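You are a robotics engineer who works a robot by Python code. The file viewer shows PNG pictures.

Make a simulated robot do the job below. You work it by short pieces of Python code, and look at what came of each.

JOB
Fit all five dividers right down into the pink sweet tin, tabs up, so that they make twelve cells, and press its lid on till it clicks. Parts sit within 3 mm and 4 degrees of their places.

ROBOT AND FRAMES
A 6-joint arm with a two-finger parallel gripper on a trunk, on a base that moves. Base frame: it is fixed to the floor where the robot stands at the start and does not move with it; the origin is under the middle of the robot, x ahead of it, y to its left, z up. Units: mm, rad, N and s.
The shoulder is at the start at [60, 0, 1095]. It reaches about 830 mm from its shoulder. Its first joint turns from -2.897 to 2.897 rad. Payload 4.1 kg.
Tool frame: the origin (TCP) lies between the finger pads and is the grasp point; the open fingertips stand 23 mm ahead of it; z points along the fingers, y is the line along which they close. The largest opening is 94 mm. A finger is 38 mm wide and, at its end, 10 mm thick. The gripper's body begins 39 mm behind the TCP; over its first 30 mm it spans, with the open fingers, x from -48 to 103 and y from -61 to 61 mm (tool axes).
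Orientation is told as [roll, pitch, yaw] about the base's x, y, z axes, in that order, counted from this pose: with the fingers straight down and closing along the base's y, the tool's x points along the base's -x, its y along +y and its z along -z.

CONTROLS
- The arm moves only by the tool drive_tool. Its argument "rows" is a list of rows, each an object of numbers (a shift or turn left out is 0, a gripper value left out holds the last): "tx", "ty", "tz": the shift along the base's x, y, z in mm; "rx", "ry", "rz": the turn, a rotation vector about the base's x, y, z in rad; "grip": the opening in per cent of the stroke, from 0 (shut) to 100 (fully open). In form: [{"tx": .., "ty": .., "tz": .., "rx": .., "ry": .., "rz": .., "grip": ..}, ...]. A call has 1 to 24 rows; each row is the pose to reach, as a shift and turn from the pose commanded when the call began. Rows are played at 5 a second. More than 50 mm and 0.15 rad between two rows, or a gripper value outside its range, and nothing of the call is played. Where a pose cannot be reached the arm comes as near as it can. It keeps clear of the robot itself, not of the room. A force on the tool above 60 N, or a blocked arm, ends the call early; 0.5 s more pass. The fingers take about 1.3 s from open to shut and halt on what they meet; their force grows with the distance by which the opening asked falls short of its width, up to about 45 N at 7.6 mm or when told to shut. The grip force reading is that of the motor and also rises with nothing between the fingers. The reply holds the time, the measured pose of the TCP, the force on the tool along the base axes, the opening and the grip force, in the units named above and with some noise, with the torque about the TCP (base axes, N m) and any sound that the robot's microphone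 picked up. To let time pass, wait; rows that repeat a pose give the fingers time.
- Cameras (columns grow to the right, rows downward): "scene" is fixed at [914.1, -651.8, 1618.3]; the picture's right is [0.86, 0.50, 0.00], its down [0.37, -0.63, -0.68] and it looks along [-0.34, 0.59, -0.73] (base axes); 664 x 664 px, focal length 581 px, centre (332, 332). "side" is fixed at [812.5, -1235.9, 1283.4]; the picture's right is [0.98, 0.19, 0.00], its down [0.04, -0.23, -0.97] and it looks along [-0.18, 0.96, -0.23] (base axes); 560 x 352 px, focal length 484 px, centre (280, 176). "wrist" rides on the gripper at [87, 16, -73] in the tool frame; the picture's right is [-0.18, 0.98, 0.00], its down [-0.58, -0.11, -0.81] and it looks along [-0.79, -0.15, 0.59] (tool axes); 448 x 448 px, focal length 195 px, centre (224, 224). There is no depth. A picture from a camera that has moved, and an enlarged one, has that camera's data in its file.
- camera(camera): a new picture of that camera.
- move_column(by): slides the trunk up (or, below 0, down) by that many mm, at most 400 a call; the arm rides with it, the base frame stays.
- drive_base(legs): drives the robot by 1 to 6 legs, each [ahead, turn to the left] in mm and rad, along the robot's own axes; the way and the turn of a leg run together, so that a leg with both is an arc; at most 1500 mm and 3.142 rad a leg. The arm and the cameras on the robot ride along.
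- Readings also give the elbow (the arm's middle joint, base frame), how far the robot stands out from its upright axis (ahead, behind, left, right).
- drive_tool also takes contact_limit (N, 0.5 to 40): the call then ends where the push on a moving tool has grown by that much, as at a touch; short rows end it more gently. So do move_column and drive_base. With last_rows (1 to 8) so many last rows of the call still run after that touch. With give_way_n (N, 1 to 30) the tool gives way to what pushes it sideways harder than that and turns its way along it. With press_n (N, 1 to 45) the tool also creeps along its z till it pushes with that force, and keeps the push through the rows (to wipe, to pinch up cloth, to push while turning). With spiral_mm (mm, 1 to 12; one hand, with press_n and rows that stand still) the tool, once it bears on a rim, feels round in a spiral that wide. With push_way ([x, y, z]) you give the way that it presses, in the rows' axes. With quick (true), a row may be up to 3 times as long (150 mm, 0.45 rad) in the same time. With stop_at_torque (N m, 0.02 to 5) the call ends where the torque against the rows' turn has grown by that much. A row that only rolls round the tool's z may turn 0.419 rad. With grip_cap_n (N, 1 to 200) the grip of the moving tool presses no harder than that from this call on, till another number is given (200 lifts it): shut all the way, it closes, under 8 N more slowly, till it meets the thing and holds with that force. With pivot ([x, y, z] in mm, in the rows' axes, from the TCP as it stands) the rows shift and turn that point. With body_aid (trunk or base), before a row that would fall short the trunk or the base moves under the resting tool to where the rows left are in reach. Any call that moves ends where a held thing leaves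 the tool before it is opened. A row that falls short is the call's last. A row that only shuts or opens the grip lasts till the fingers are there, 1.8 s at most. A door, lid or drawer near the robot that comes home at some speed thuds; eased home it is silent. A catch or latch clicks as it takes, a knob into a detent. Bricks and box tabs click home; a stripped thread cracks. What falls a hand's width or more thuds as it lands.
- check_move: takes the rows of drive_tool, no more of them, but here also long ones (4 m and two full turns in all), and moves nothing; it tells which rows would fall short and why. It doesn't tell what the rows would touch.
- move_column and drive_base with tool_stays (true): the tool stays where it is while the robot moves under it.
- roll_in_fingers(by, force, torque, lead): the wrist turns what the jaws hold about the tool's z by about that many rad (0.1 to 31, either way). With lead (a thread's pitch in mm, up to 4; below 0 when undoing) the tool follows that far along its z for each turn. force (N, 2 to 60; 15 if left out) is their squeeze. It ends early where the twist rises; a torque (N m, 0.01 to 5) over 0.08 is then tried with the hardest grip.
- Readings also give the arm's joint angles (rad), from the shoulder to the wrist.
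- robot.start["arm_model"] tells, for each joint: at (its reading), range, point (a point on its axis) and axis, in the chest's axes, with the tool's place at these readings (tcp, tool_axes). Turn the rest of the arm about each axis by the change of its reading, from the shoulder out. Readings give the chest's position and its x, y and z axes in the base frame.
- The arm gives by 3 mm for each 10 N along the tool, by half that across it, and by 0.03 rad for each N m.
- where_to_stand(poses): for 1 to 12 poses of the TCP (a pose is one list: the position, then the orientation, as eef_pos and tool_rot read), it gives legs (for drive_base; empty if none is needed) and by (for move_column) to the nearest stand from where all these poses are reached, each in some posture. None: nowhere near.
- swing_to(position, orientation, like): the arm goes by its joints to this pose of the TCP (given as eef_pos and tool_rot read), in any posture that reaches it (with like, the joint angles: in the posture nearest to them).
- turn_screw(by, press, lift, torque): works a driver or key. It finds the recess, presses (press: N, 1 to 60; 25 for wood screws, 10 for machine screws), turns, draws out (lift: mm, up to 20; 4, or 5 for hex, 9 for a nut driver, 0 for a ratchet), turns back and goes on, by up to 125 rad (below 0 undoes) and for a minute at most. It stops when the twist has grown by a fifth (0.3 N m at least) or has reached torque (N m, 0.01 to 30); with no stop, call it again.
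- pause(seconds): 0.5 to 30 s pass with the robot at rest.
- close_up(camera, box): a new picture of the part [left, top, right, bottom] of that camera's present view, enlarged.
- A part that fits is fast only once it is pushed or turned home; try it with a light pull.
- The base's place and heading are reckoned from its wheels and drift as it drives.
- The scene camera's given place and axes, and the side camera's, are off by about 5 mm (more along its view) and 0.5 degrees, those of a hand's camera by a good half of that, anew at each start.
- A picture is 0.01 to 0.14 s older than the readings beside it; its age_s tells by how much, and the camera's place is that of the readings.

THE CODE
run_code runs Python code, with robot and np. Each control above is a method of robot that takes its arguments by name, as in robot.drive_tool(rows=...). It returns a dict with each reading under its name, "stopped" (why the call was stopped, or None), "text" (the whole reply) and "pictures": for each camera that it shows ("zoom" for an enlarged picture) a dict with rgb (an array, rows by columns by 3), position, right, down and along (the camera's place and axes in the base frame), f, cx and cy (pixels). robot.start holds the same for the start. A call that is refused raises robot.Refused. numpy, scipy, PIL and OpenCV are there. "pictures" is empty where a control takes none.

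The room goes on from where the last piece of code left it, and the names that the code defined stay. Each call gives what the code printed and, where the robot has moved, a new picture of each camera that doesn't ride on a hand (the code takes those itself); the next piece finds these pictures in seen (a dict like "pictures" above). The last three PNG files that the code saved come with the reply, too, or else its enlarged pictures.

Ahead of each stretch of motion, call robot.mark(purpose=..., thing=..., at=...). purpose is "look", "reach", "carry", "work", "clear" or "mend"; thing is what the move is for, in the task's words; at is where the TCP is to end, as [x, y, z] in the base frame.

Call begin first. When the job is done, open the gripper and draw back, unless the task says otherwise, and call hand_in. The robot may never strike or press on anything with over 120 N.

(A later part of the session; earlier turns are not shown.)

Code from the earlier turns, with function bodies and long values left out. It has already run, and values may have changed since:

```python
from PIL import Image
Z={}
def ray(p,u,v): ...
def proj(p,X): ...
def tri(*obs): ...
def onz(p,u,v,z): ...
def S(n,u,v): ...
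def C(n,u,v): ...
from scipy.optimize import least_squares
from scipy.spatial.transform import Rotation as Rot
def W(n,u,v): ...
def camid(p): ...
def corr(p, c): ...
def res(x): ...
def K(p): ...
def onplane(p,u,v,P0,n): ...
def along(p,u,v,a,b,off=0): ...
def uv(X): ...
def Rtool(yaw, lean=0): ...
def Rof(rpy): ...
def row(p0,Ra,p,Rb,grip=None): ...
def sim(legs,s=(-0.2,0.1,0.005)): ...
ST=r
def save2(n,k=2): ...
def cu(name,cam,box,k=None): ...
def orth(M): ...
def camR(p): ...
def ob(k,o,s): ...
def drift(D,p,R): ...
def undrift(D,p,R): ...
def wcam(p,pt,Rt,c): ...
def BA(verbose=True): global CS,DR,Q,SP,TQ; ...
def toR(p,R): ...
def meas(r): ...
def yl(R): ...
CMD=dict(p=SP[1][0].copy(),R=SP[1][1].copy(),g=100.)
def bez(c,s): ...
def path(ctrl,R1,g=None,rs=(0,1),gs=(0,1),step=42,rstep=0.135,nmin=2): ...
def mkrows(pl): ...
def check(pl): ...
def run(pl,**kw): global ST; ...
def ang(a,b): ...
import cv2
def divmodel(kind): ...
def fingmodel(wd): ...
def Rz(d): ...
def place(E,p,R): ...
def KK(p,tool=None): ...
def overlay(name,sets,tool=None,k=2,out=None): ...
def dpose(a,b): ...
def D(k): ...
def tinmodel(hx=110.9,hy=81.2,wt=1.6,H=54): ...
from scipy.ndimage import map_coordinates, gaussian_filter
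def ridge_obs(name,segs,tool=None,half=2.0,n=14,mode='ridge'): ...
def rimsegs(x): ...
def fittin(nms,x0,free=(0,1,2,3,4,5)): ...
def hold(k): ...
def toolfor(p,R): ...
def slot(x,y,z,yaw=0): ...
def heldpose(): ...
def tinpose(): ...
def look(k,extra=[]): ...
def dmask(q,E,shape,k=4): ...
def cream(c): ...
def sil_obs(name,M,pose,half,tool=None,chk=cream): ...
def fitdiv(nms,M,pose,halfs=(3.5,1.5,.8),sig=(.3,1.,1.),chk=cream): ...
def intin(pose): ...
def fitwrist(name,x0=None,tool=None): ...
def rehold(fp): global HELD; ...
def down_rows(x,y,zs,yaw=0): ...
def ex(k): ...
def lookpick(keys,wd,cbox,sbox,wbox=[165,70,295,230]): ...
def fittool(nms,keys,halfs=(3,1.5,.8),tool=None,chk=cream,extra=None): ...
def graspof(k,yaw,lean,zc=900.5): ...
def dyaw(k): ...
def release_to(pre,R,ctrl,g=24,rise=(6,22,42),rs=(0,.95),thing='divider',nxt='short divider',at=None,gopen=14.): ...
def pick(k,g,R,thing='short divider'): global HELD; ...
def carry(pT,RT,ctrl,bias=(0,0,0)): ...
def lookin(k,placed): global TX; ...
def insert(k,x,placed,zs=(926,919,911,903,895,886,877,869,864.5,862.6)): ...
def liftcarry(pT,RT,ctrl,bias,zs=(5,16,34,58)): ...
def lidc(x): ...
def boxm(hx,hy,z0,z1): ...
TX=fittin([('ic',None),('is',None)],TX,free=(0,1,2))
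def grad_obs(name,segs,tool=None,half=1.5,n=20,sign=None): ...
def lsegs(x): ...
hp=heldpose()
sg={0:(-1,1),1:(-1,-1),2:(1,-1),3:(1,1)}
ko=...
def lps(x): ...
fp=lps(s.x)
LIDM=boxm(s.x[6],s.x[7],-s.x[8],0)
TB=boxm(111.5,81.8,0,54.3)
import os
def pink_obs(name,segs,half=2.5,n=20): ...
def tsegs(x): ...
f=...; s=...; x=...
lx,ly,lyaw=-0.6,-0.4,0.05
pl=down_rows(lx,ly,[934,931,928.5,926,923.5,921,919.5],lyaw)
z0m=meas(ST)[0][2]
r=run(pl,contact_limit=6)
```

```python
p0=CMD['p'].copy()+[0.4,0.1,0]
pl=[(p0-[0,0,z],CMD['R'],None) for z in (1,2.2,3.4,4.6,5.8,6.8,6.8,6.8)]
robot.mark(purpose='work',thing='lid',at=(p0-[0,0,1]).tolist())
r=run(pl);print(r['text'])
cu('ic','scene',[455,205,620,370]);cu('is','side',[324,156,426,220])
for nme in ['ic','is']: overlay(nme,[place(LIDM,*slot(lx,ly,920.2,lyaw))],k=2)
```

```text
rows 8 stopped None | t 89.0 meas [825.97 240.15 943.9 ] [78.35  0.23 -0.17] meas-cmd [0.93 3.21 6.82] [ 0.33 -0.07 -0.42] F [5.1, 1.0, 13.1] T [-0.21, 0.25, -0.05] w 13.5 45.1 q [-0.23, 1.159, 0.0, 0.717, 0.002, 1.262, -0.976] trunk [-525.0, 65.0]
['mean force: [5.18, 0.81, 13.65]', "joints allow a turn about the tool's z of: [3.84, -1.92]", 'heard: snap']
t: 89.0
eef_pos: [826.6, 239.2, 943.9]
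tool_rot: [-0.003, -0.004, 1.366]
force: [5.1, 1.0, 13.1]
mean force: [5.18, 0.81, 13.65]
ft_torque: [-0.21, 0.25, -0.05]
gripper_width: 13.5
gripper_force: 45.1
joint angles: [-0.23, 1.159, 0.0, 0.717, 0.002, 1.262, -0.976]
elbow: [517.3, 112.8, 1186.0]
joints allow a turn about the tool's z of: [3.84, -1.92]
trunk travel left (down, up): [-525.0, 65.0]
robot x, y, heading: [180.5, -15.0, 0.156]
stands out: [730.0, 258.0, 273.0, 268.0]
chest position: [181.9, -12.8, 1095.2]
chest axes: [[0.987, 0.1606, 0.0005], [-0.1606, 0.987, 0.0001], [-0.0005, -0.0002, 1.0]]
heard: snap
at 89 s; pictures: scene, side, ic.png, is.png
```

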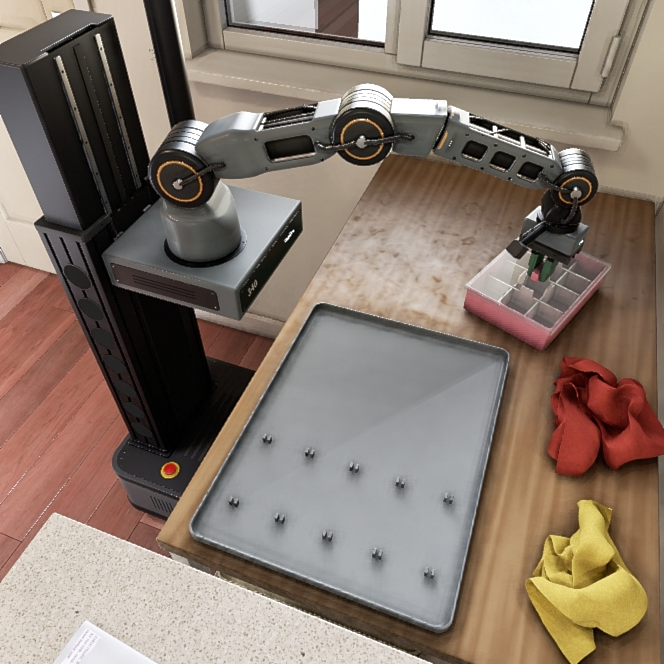

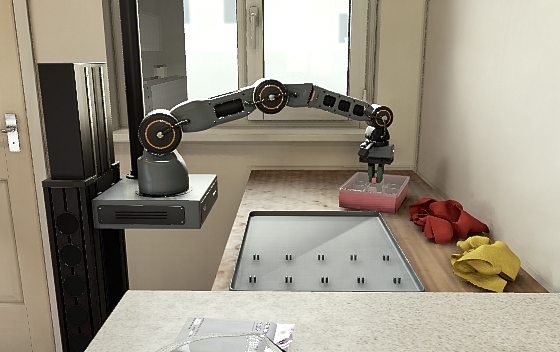

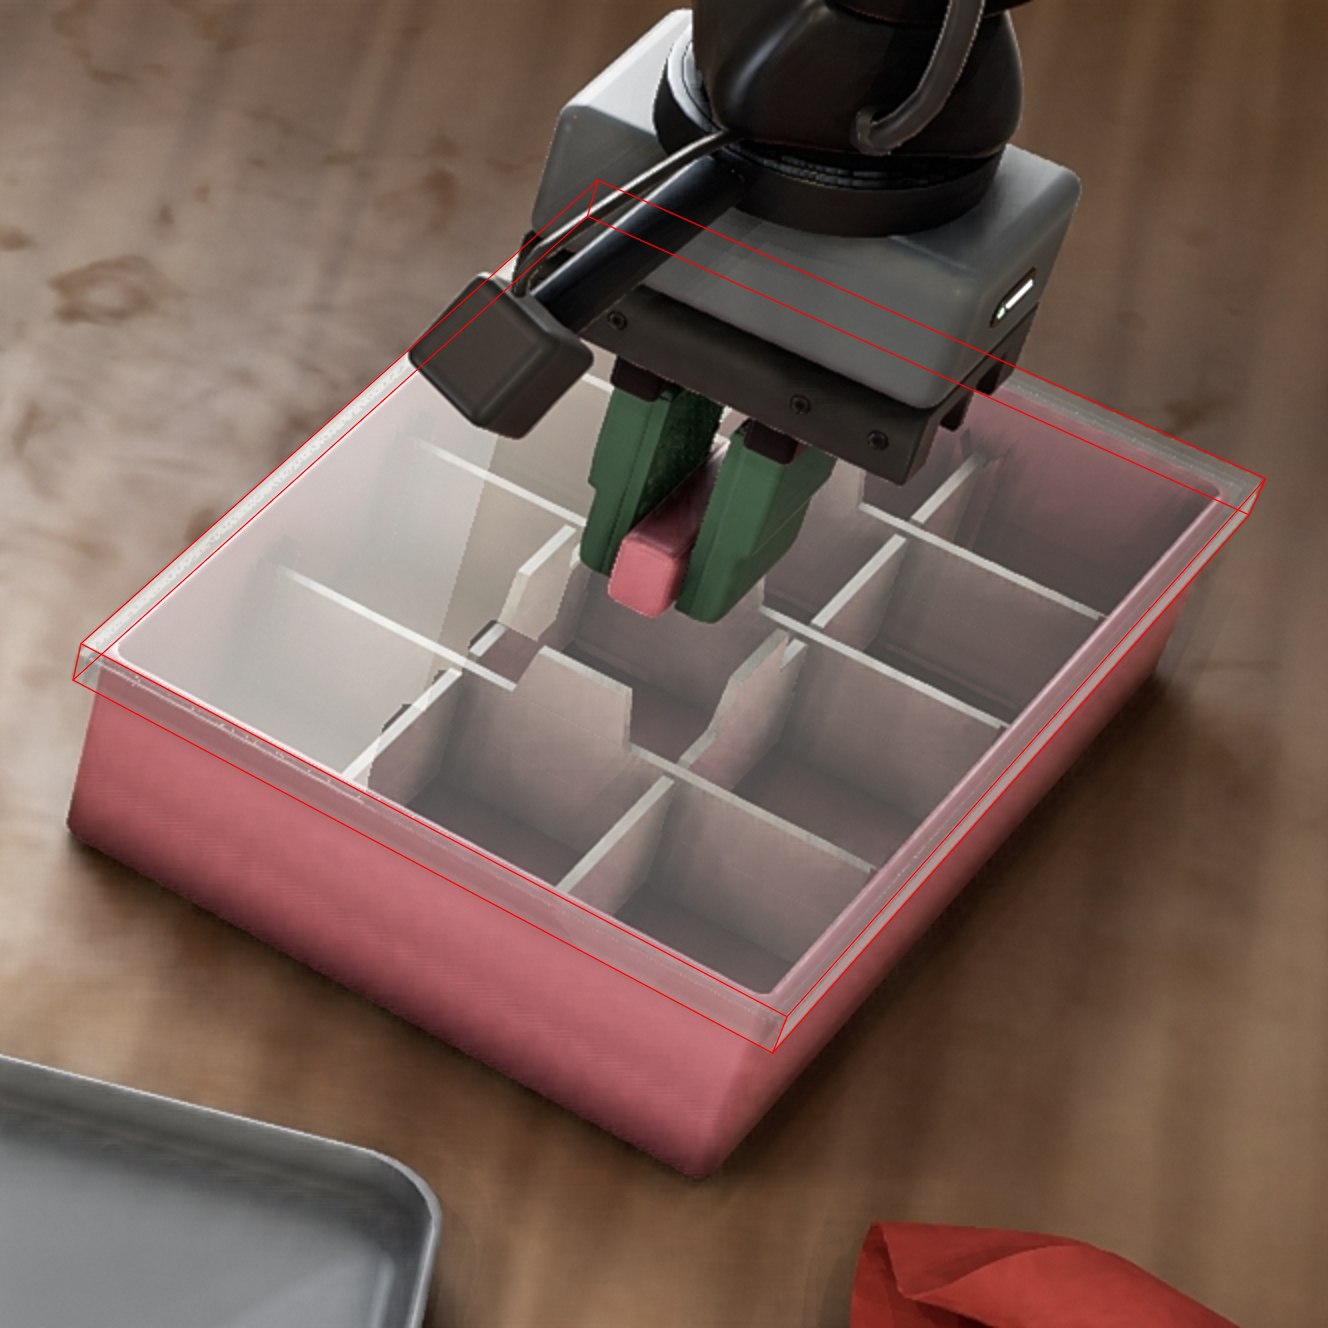

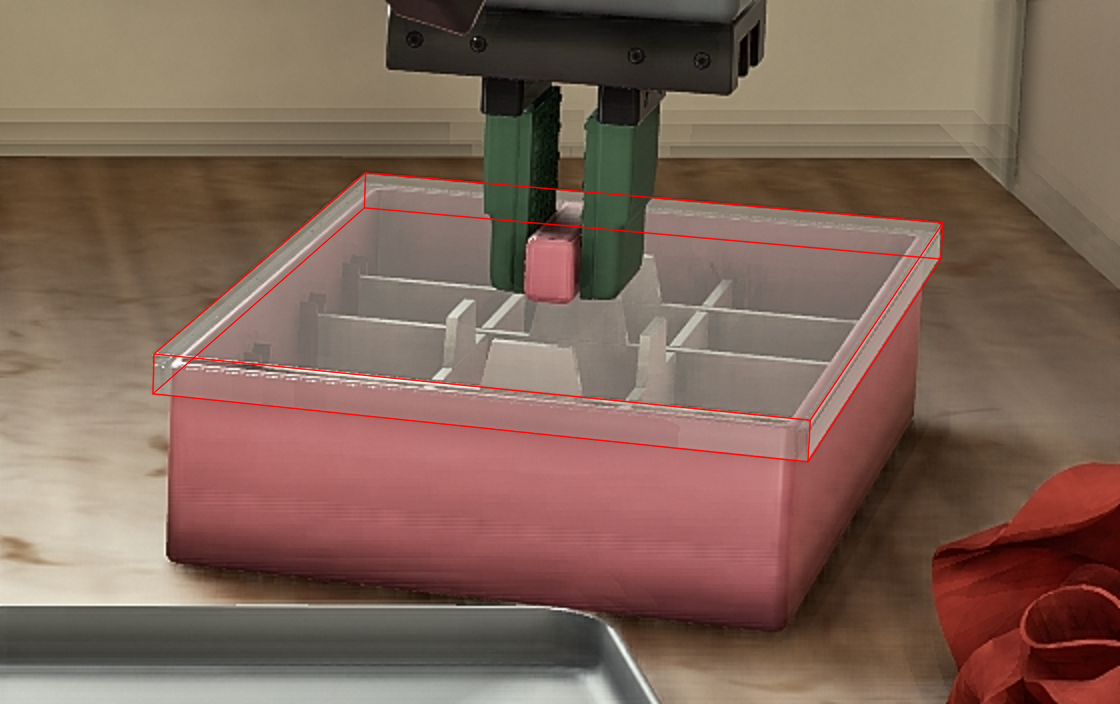

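```python
Z['is_a']=Z['is']
pl=[(p0+[0,0,z],CMD['R'],None) for z in (-4,-1,2,4.5,4.5,4.5)]
robot.mark(purpose='work',thing='lid',at=(p0+[0,0,2]).tolist())
r=run(pl);print(r['text'])
cu('is','side',[324,156,426,220])
a=np.array(Image.fromarray(Z['is_a']['rgb']).resize((1120,704),Image.BICUBIC));b=np.array(Image.fromarray(Z['is']['rgb']).resize((1120,704),Image.BICUBIC))
Image.fromarray(np.hstack([a[:,100:600],b[:,600:1000]])).save('cmp.png')
g=lambda im:im[:,:,1].astype(np.float32)
for nm,(x0,y0,x1,y1) in {'lid left corner':(70,168,86,204),'handle':(258,108,294,156),'tin bottom':(76,265,200,305),'dividers':(220,160,340,192)}.items():
    res_=cv2.matchTemplate(g(Z['is']['rgb'])[y0-10:y1+10,x0-6:x1+6],g(Z['is_a']['rgb'])[y0:y1,x0:x1],cv2.TM_CCOEFF_NORMED)
    j,i=np.unravel_index(res_.argmax(),res_.shape);print(nm,'up mm',round((10-j)/1.85,1),'right',round((i-6)/1.85,1),res_.max().round(2))
```

```text
rows 6 stopped None | t 90.5 meas [825.27 240.95 945.8 ] [78.4   0.17  0.17] meas-cmd [ 0.23  4.01 -2.58] [ 0.38 -0.12 -0.08] F [0.3, 0.0, -0.9] T [-0.02, -0.03, -0.01] w 13.5 45.1 q [-0.229, 1.15, 0.0, 0.724, 0.005, 1.267, -0.979] trunk [-525.0, 65.0]
['mean force: [0.74, 0.23, -2.54]', "joints allow a turn about the tool's z of: [3.84, -1.92]", 'heard: pop']
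t: 90.5
eef_pos: [825.9, 240.0, 945.8]
tool_rot: [0.003, -0.003, 1.367]
force: [0.3, 0.0, -0.9]
mean force: [0.74, 0.23, -2.54]
ft_torque: [-0.02, -0.03, -0.01]
gripper_width: 13.5
gripper_force: 45.1
joint angles: [-0.229, 1.15, 0.0, 0.724, 0.005, 1.267, -0.979]
elbow: [518.5, 110.2, 1186.9]
joints allow a turn about the tool's z of: [3.84, -1.92]
trunk travel left (down, up): [-525.0, 65.0]
robot x, y, heading: [180.5, -15.0, 0.157]
stands out: [730.0, 258.0, 273.0, 268.0]
chest position: [182.5, -12.4, 1095.2]
chest axes: [[0.987, 0.161, -0.0003], [-0.161, 0.987, -0.0002], [0.0002, 0.0002, 1.0]]
heard: pop
lid left corner up mm 3.2 right -0.5 0.79
handle up mm 2.7 right -0.5 0.89
tin bottom up mm 0.0 right 0.0 1.0
dividers up mm 0.0 right -0.5 0.95
at 91 s; pictures: scene, side, is.png, cmp.png
```

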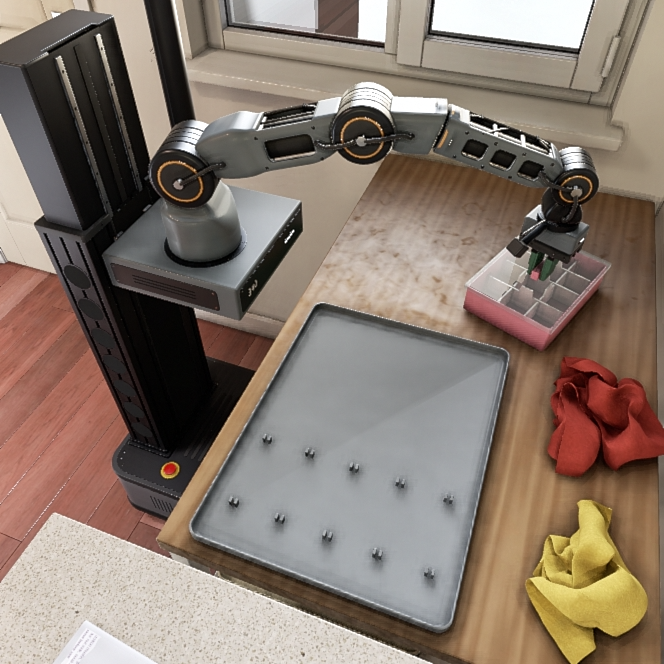

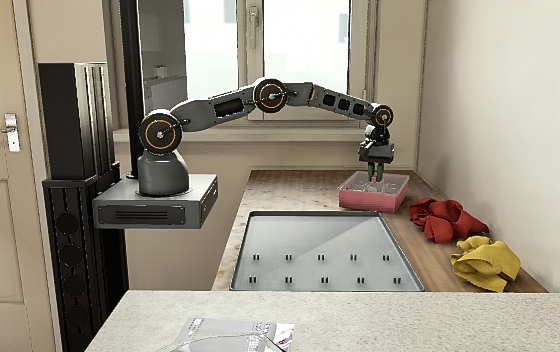

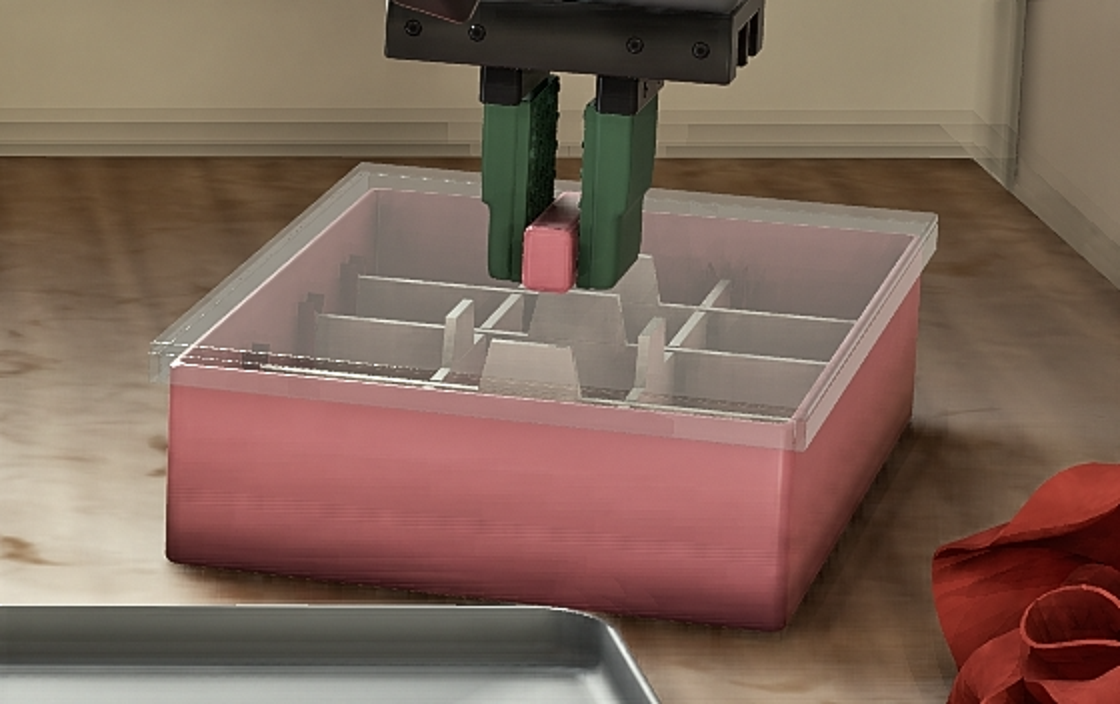

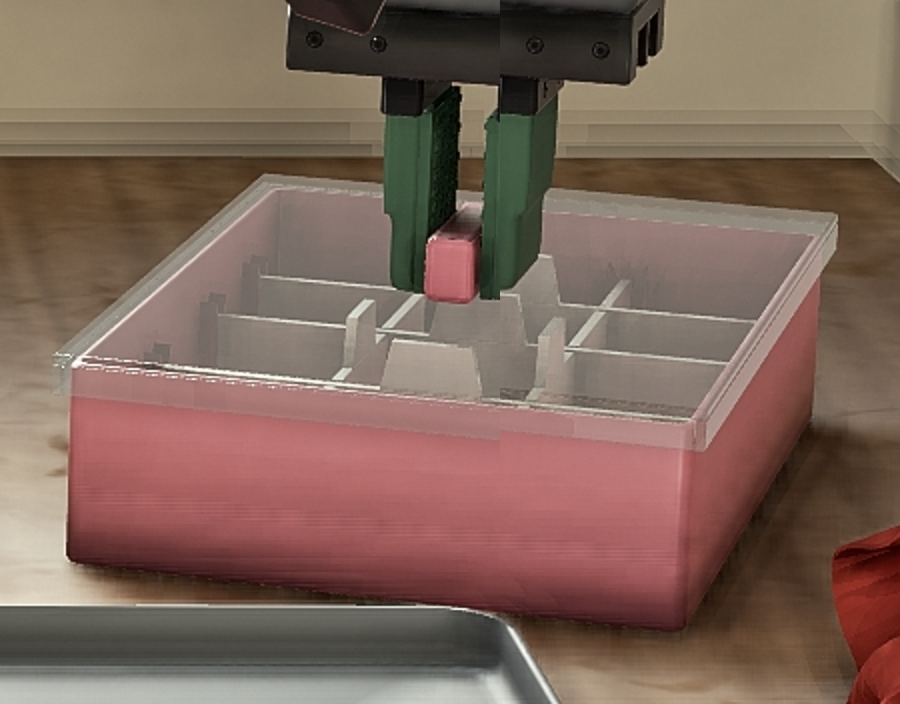

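```python
pl=[(p0+[dx,0,z],CMD['R'],None) for dx,z in ((0,2),(0,-0.5),(0.2,-3),(0.4,-5.5),(0.7,-8),(1.0,-10.5),(1.0,-10.5),(1.0,-10.5))]
robot.mark(purpose='mend',thing='lid',at=(p0-[0,0,1]).tolist())
r=run(pl);print(r['text'])
cu('ic','scene',[455,205,620,370]);cu('is','side',[324,156,426,220])
for nme in ['ic','is']: overlay(nme,[place(LIDM,*slot(lx,ly,920.0,lyaw))],k=2)
```

```text
rows 8 stopped None | t 92.2 meas [825.07 240.15 943.6 ] [78.46  0.29 -0.17] meas-cmd [-0.97  3.21 10.22] [ 0.44 -0.01 -0.42] F [-4.6, -2.9, 20.9] T [-0.11, -0.05, -0.05] w 13.5 45.0 q [-0.229, 1.168, 0.0, 0.705, 0.002, 1.267, -0.977] trunk [-525.0, 65.0]
['mean force: [-3.36, -1.42, 21.54]', "joints allow a turn about the tool's z of: [3.84, -1.92]", 'heard: snap']
t: 92.2
eef_pos: [825.7, 239.2, 943.6]
tool_rot: [-0.003, -0.005, 1.368]
force: [-4.6, -2.9, 20.9]
mean force: [-3.36, -1.42, 21.54]
ft_torque: [-0.11, -0.05, -0.05]
gripper_width: 13.5
gripper_force: 45.0
joint angles: [-0.229, 1.168, 0.0, 0.705, 0.002, 1.267, -0.977]
elbow: [521.8, 112.8, 1186.5]
joints allow a turn about the tool's z of: [3.84, -1.92]
trunk travel left (down, up): [-525.0, 65.0]
robot x, y, heading: [180.5, -15.0, 0.157]
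stands out: [730.0, 258.0, 272.0, 268.0]
chest position: [181.2, -12.7, 1095.2]
chest axes: [[0.987, 0.1608, 0.0019], [-0.1608, 0.987, 0.0004], [-0.0018, -0.0007, 1.0]]
heard: snap
at 92 s; pictures: scene, side, ic.png, is.png
```

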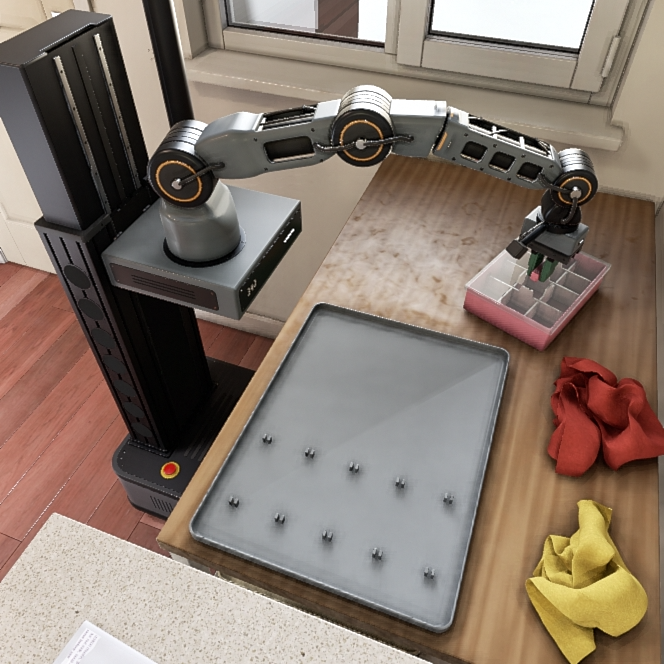

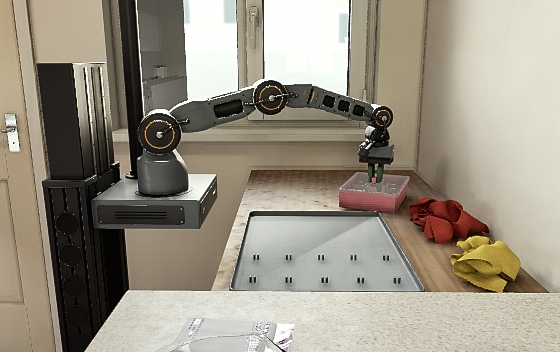

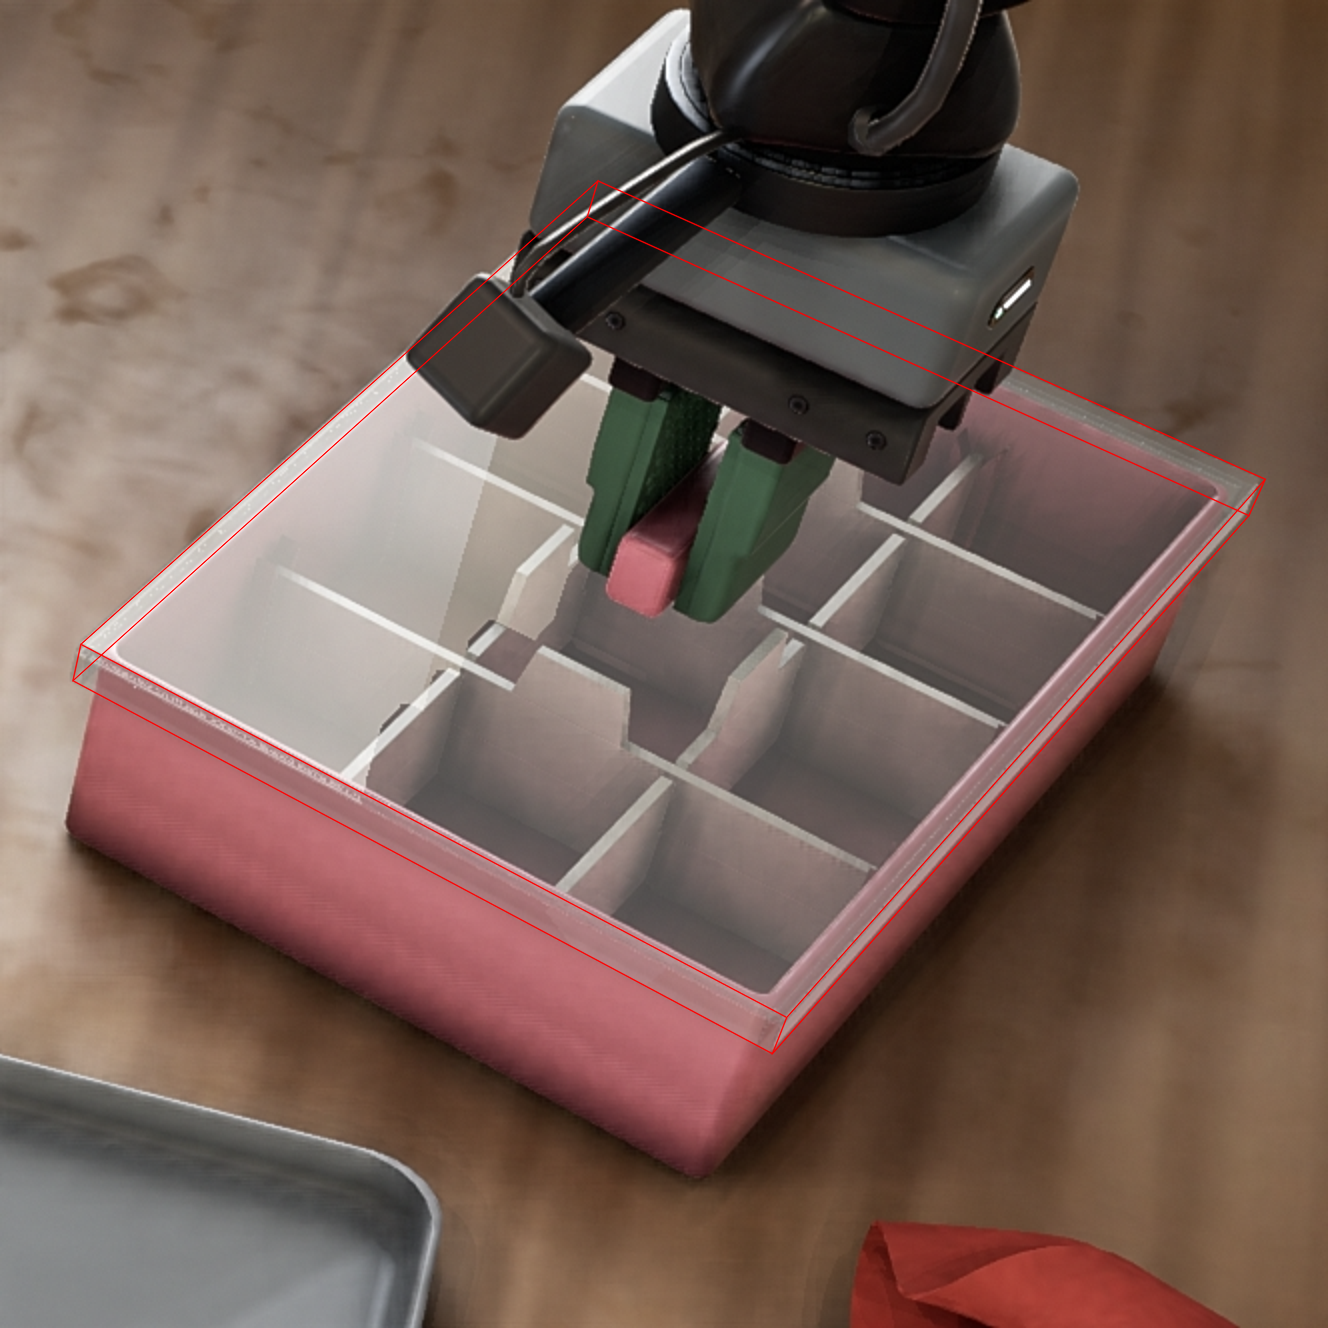

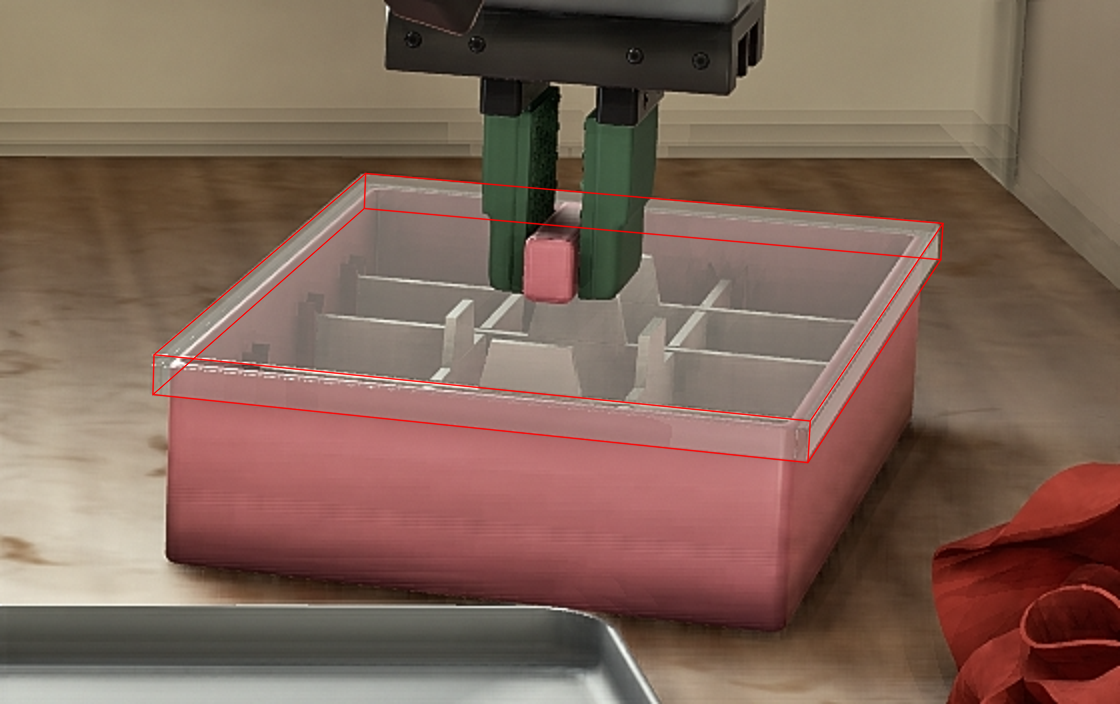

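```python
Rc=CMD['R'];pe=p0+[-110,-30,130]
robot.mark(purpose='clear',thing='lid',at=pe.tolist())
r=run([(p0+[0.6,0,-7],Rc,None),(p0+[0.2,0,-3.5],Rc,None),(p0+[0,0,-1.2],Rc,None),(p0+[0,0,-1.2],Rc,40.)])
assert r['gripper_width']>25
pl=path([CMD['p']+[0,0,70],p0+[-30,-8,115],pe],Rc,g=100,gs=(0.1,1),step=36)
print(check(pl))
r=run(pl);print(r['text'])
cu('ic','scene',[455,205,620,370]);cu('is','side',[324,156,426,220])
overlay('is',[place(LIDM,*slot(lx,ly,920.0,lyaw))],k=2)
save2('ic')
```

```text
rows 4 stopped None | t 93.7 meas [825.17 240.55 942.5 ] [78.35  0.4  -0.06] meas-cmd [ 0.13  3.61 -0.18] [ 0.33  0.11 -0.31] F [-1.7, -0.2, 4.0] T [-0.06, 0.02, -0.01] w 37.1 0.0 q [-0.229, 1.152, 0.0, 0.735, 0.005, 1.255, -0.976] trunk [-525.0, 65.0]
["joints allow a turn about the tool's z of: [3.84, -1.92]"]
every row is in reach
rows 8 stopped None | t 95.7 meas [ 712.92  209.09 1073.8 ] [78.35  0.17 -0.06] meas-cmd [-2.12  2.15 -0.08] [ 0.33 -0.12 -0.31] F [-0.4, 0.6, 0.2] T [-0.01, -0.01, 0.0] w 93.9 0.1 q [-0.258, 0.545, 0.0, 1.412, 0.002, 1.183, -0.944] trunk [-525.0, 65.0]
["joints allow a turn about the tool's z of: [3.84, -1.92]"]
t: 95.7
eef_pos: [713.5, 208.3, 1073.8]
tool_rot: [-0.001, -0.003, 1.366]
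force: [-0.4, 0.6, 0.2]
ft_torque: [-0.01, -0.01, 0.0]
gripper_width: 93.9
gripper_force: 0.1
joint angles: [-0.258, 0.545, 0.0, 1.412, 0.002, 1.183, -0.944]
elbow: [416.5, 75.2, 1342.8]
joints allow a turn about the tool's z of: [3.84, -1.92]
trunk travel left (down, up): [-525.0, 65.0]
robot x, y, heading: [180.5, -15.0, 0.157]
stands out: [625.0, 258.0, 273.0, 268.0]
chest position: [182.3, -10.9, 1094.7]
chest axes: [[0.987, 0.1609, 0.0001], [-0.1609, 0.987, -0.0001], [-0.0002, 0.0, 1.0]]
at 96 s; pictures: scene, side, is.png, ic.png
```

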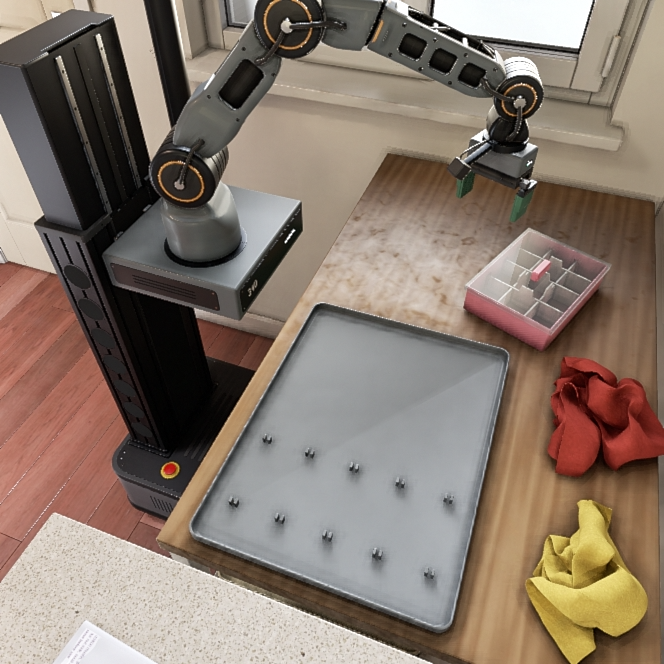

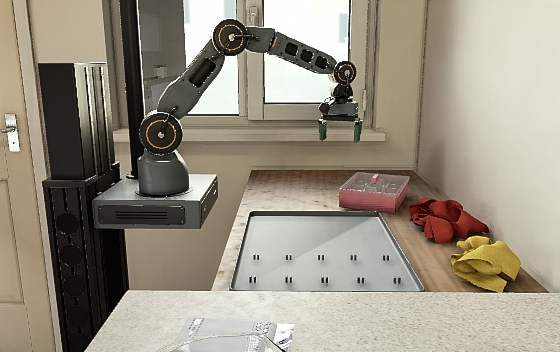

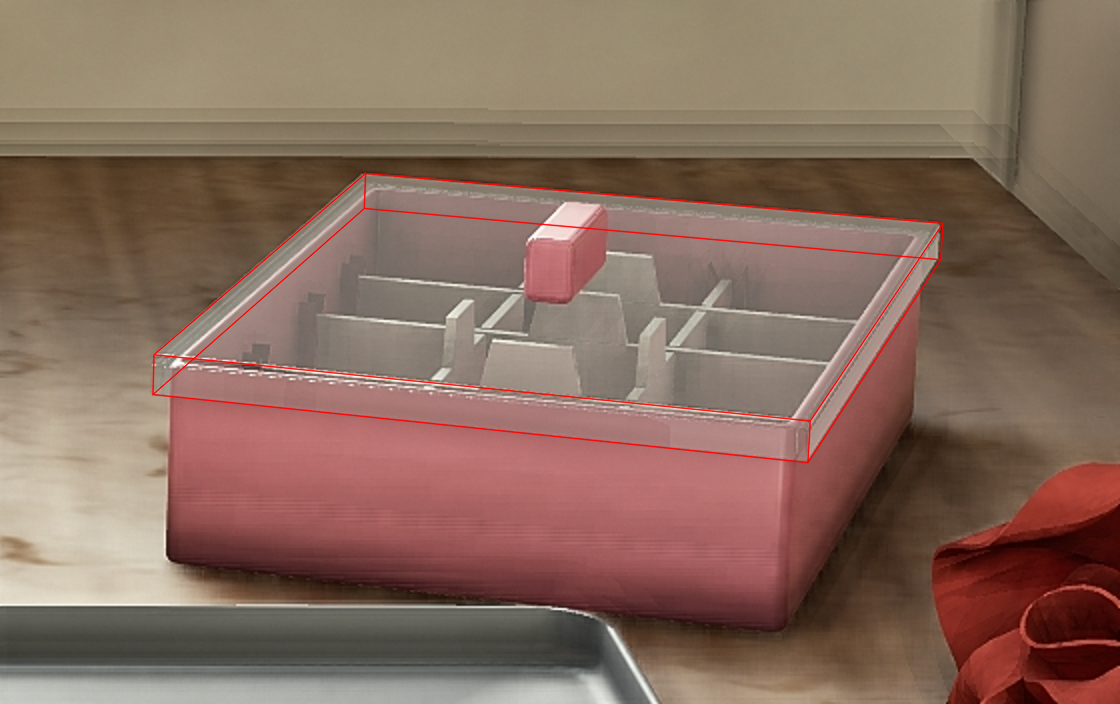

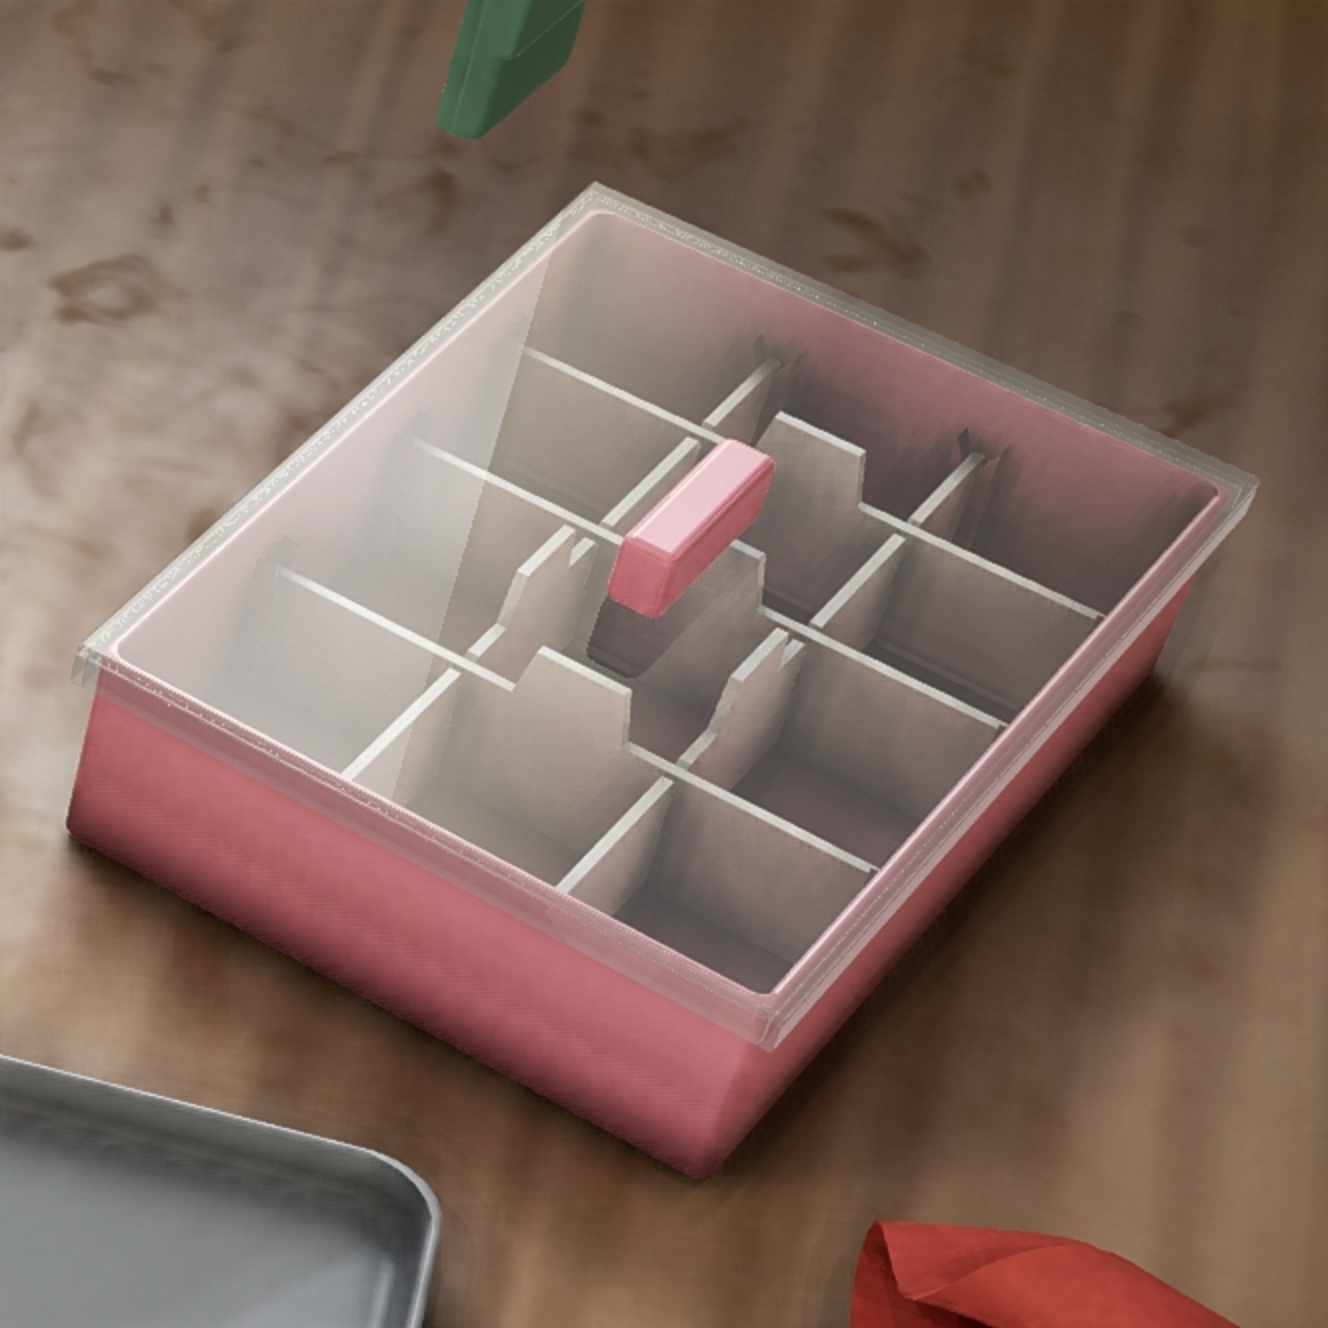

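Request:
hand_in()

```text
Handed in.
```

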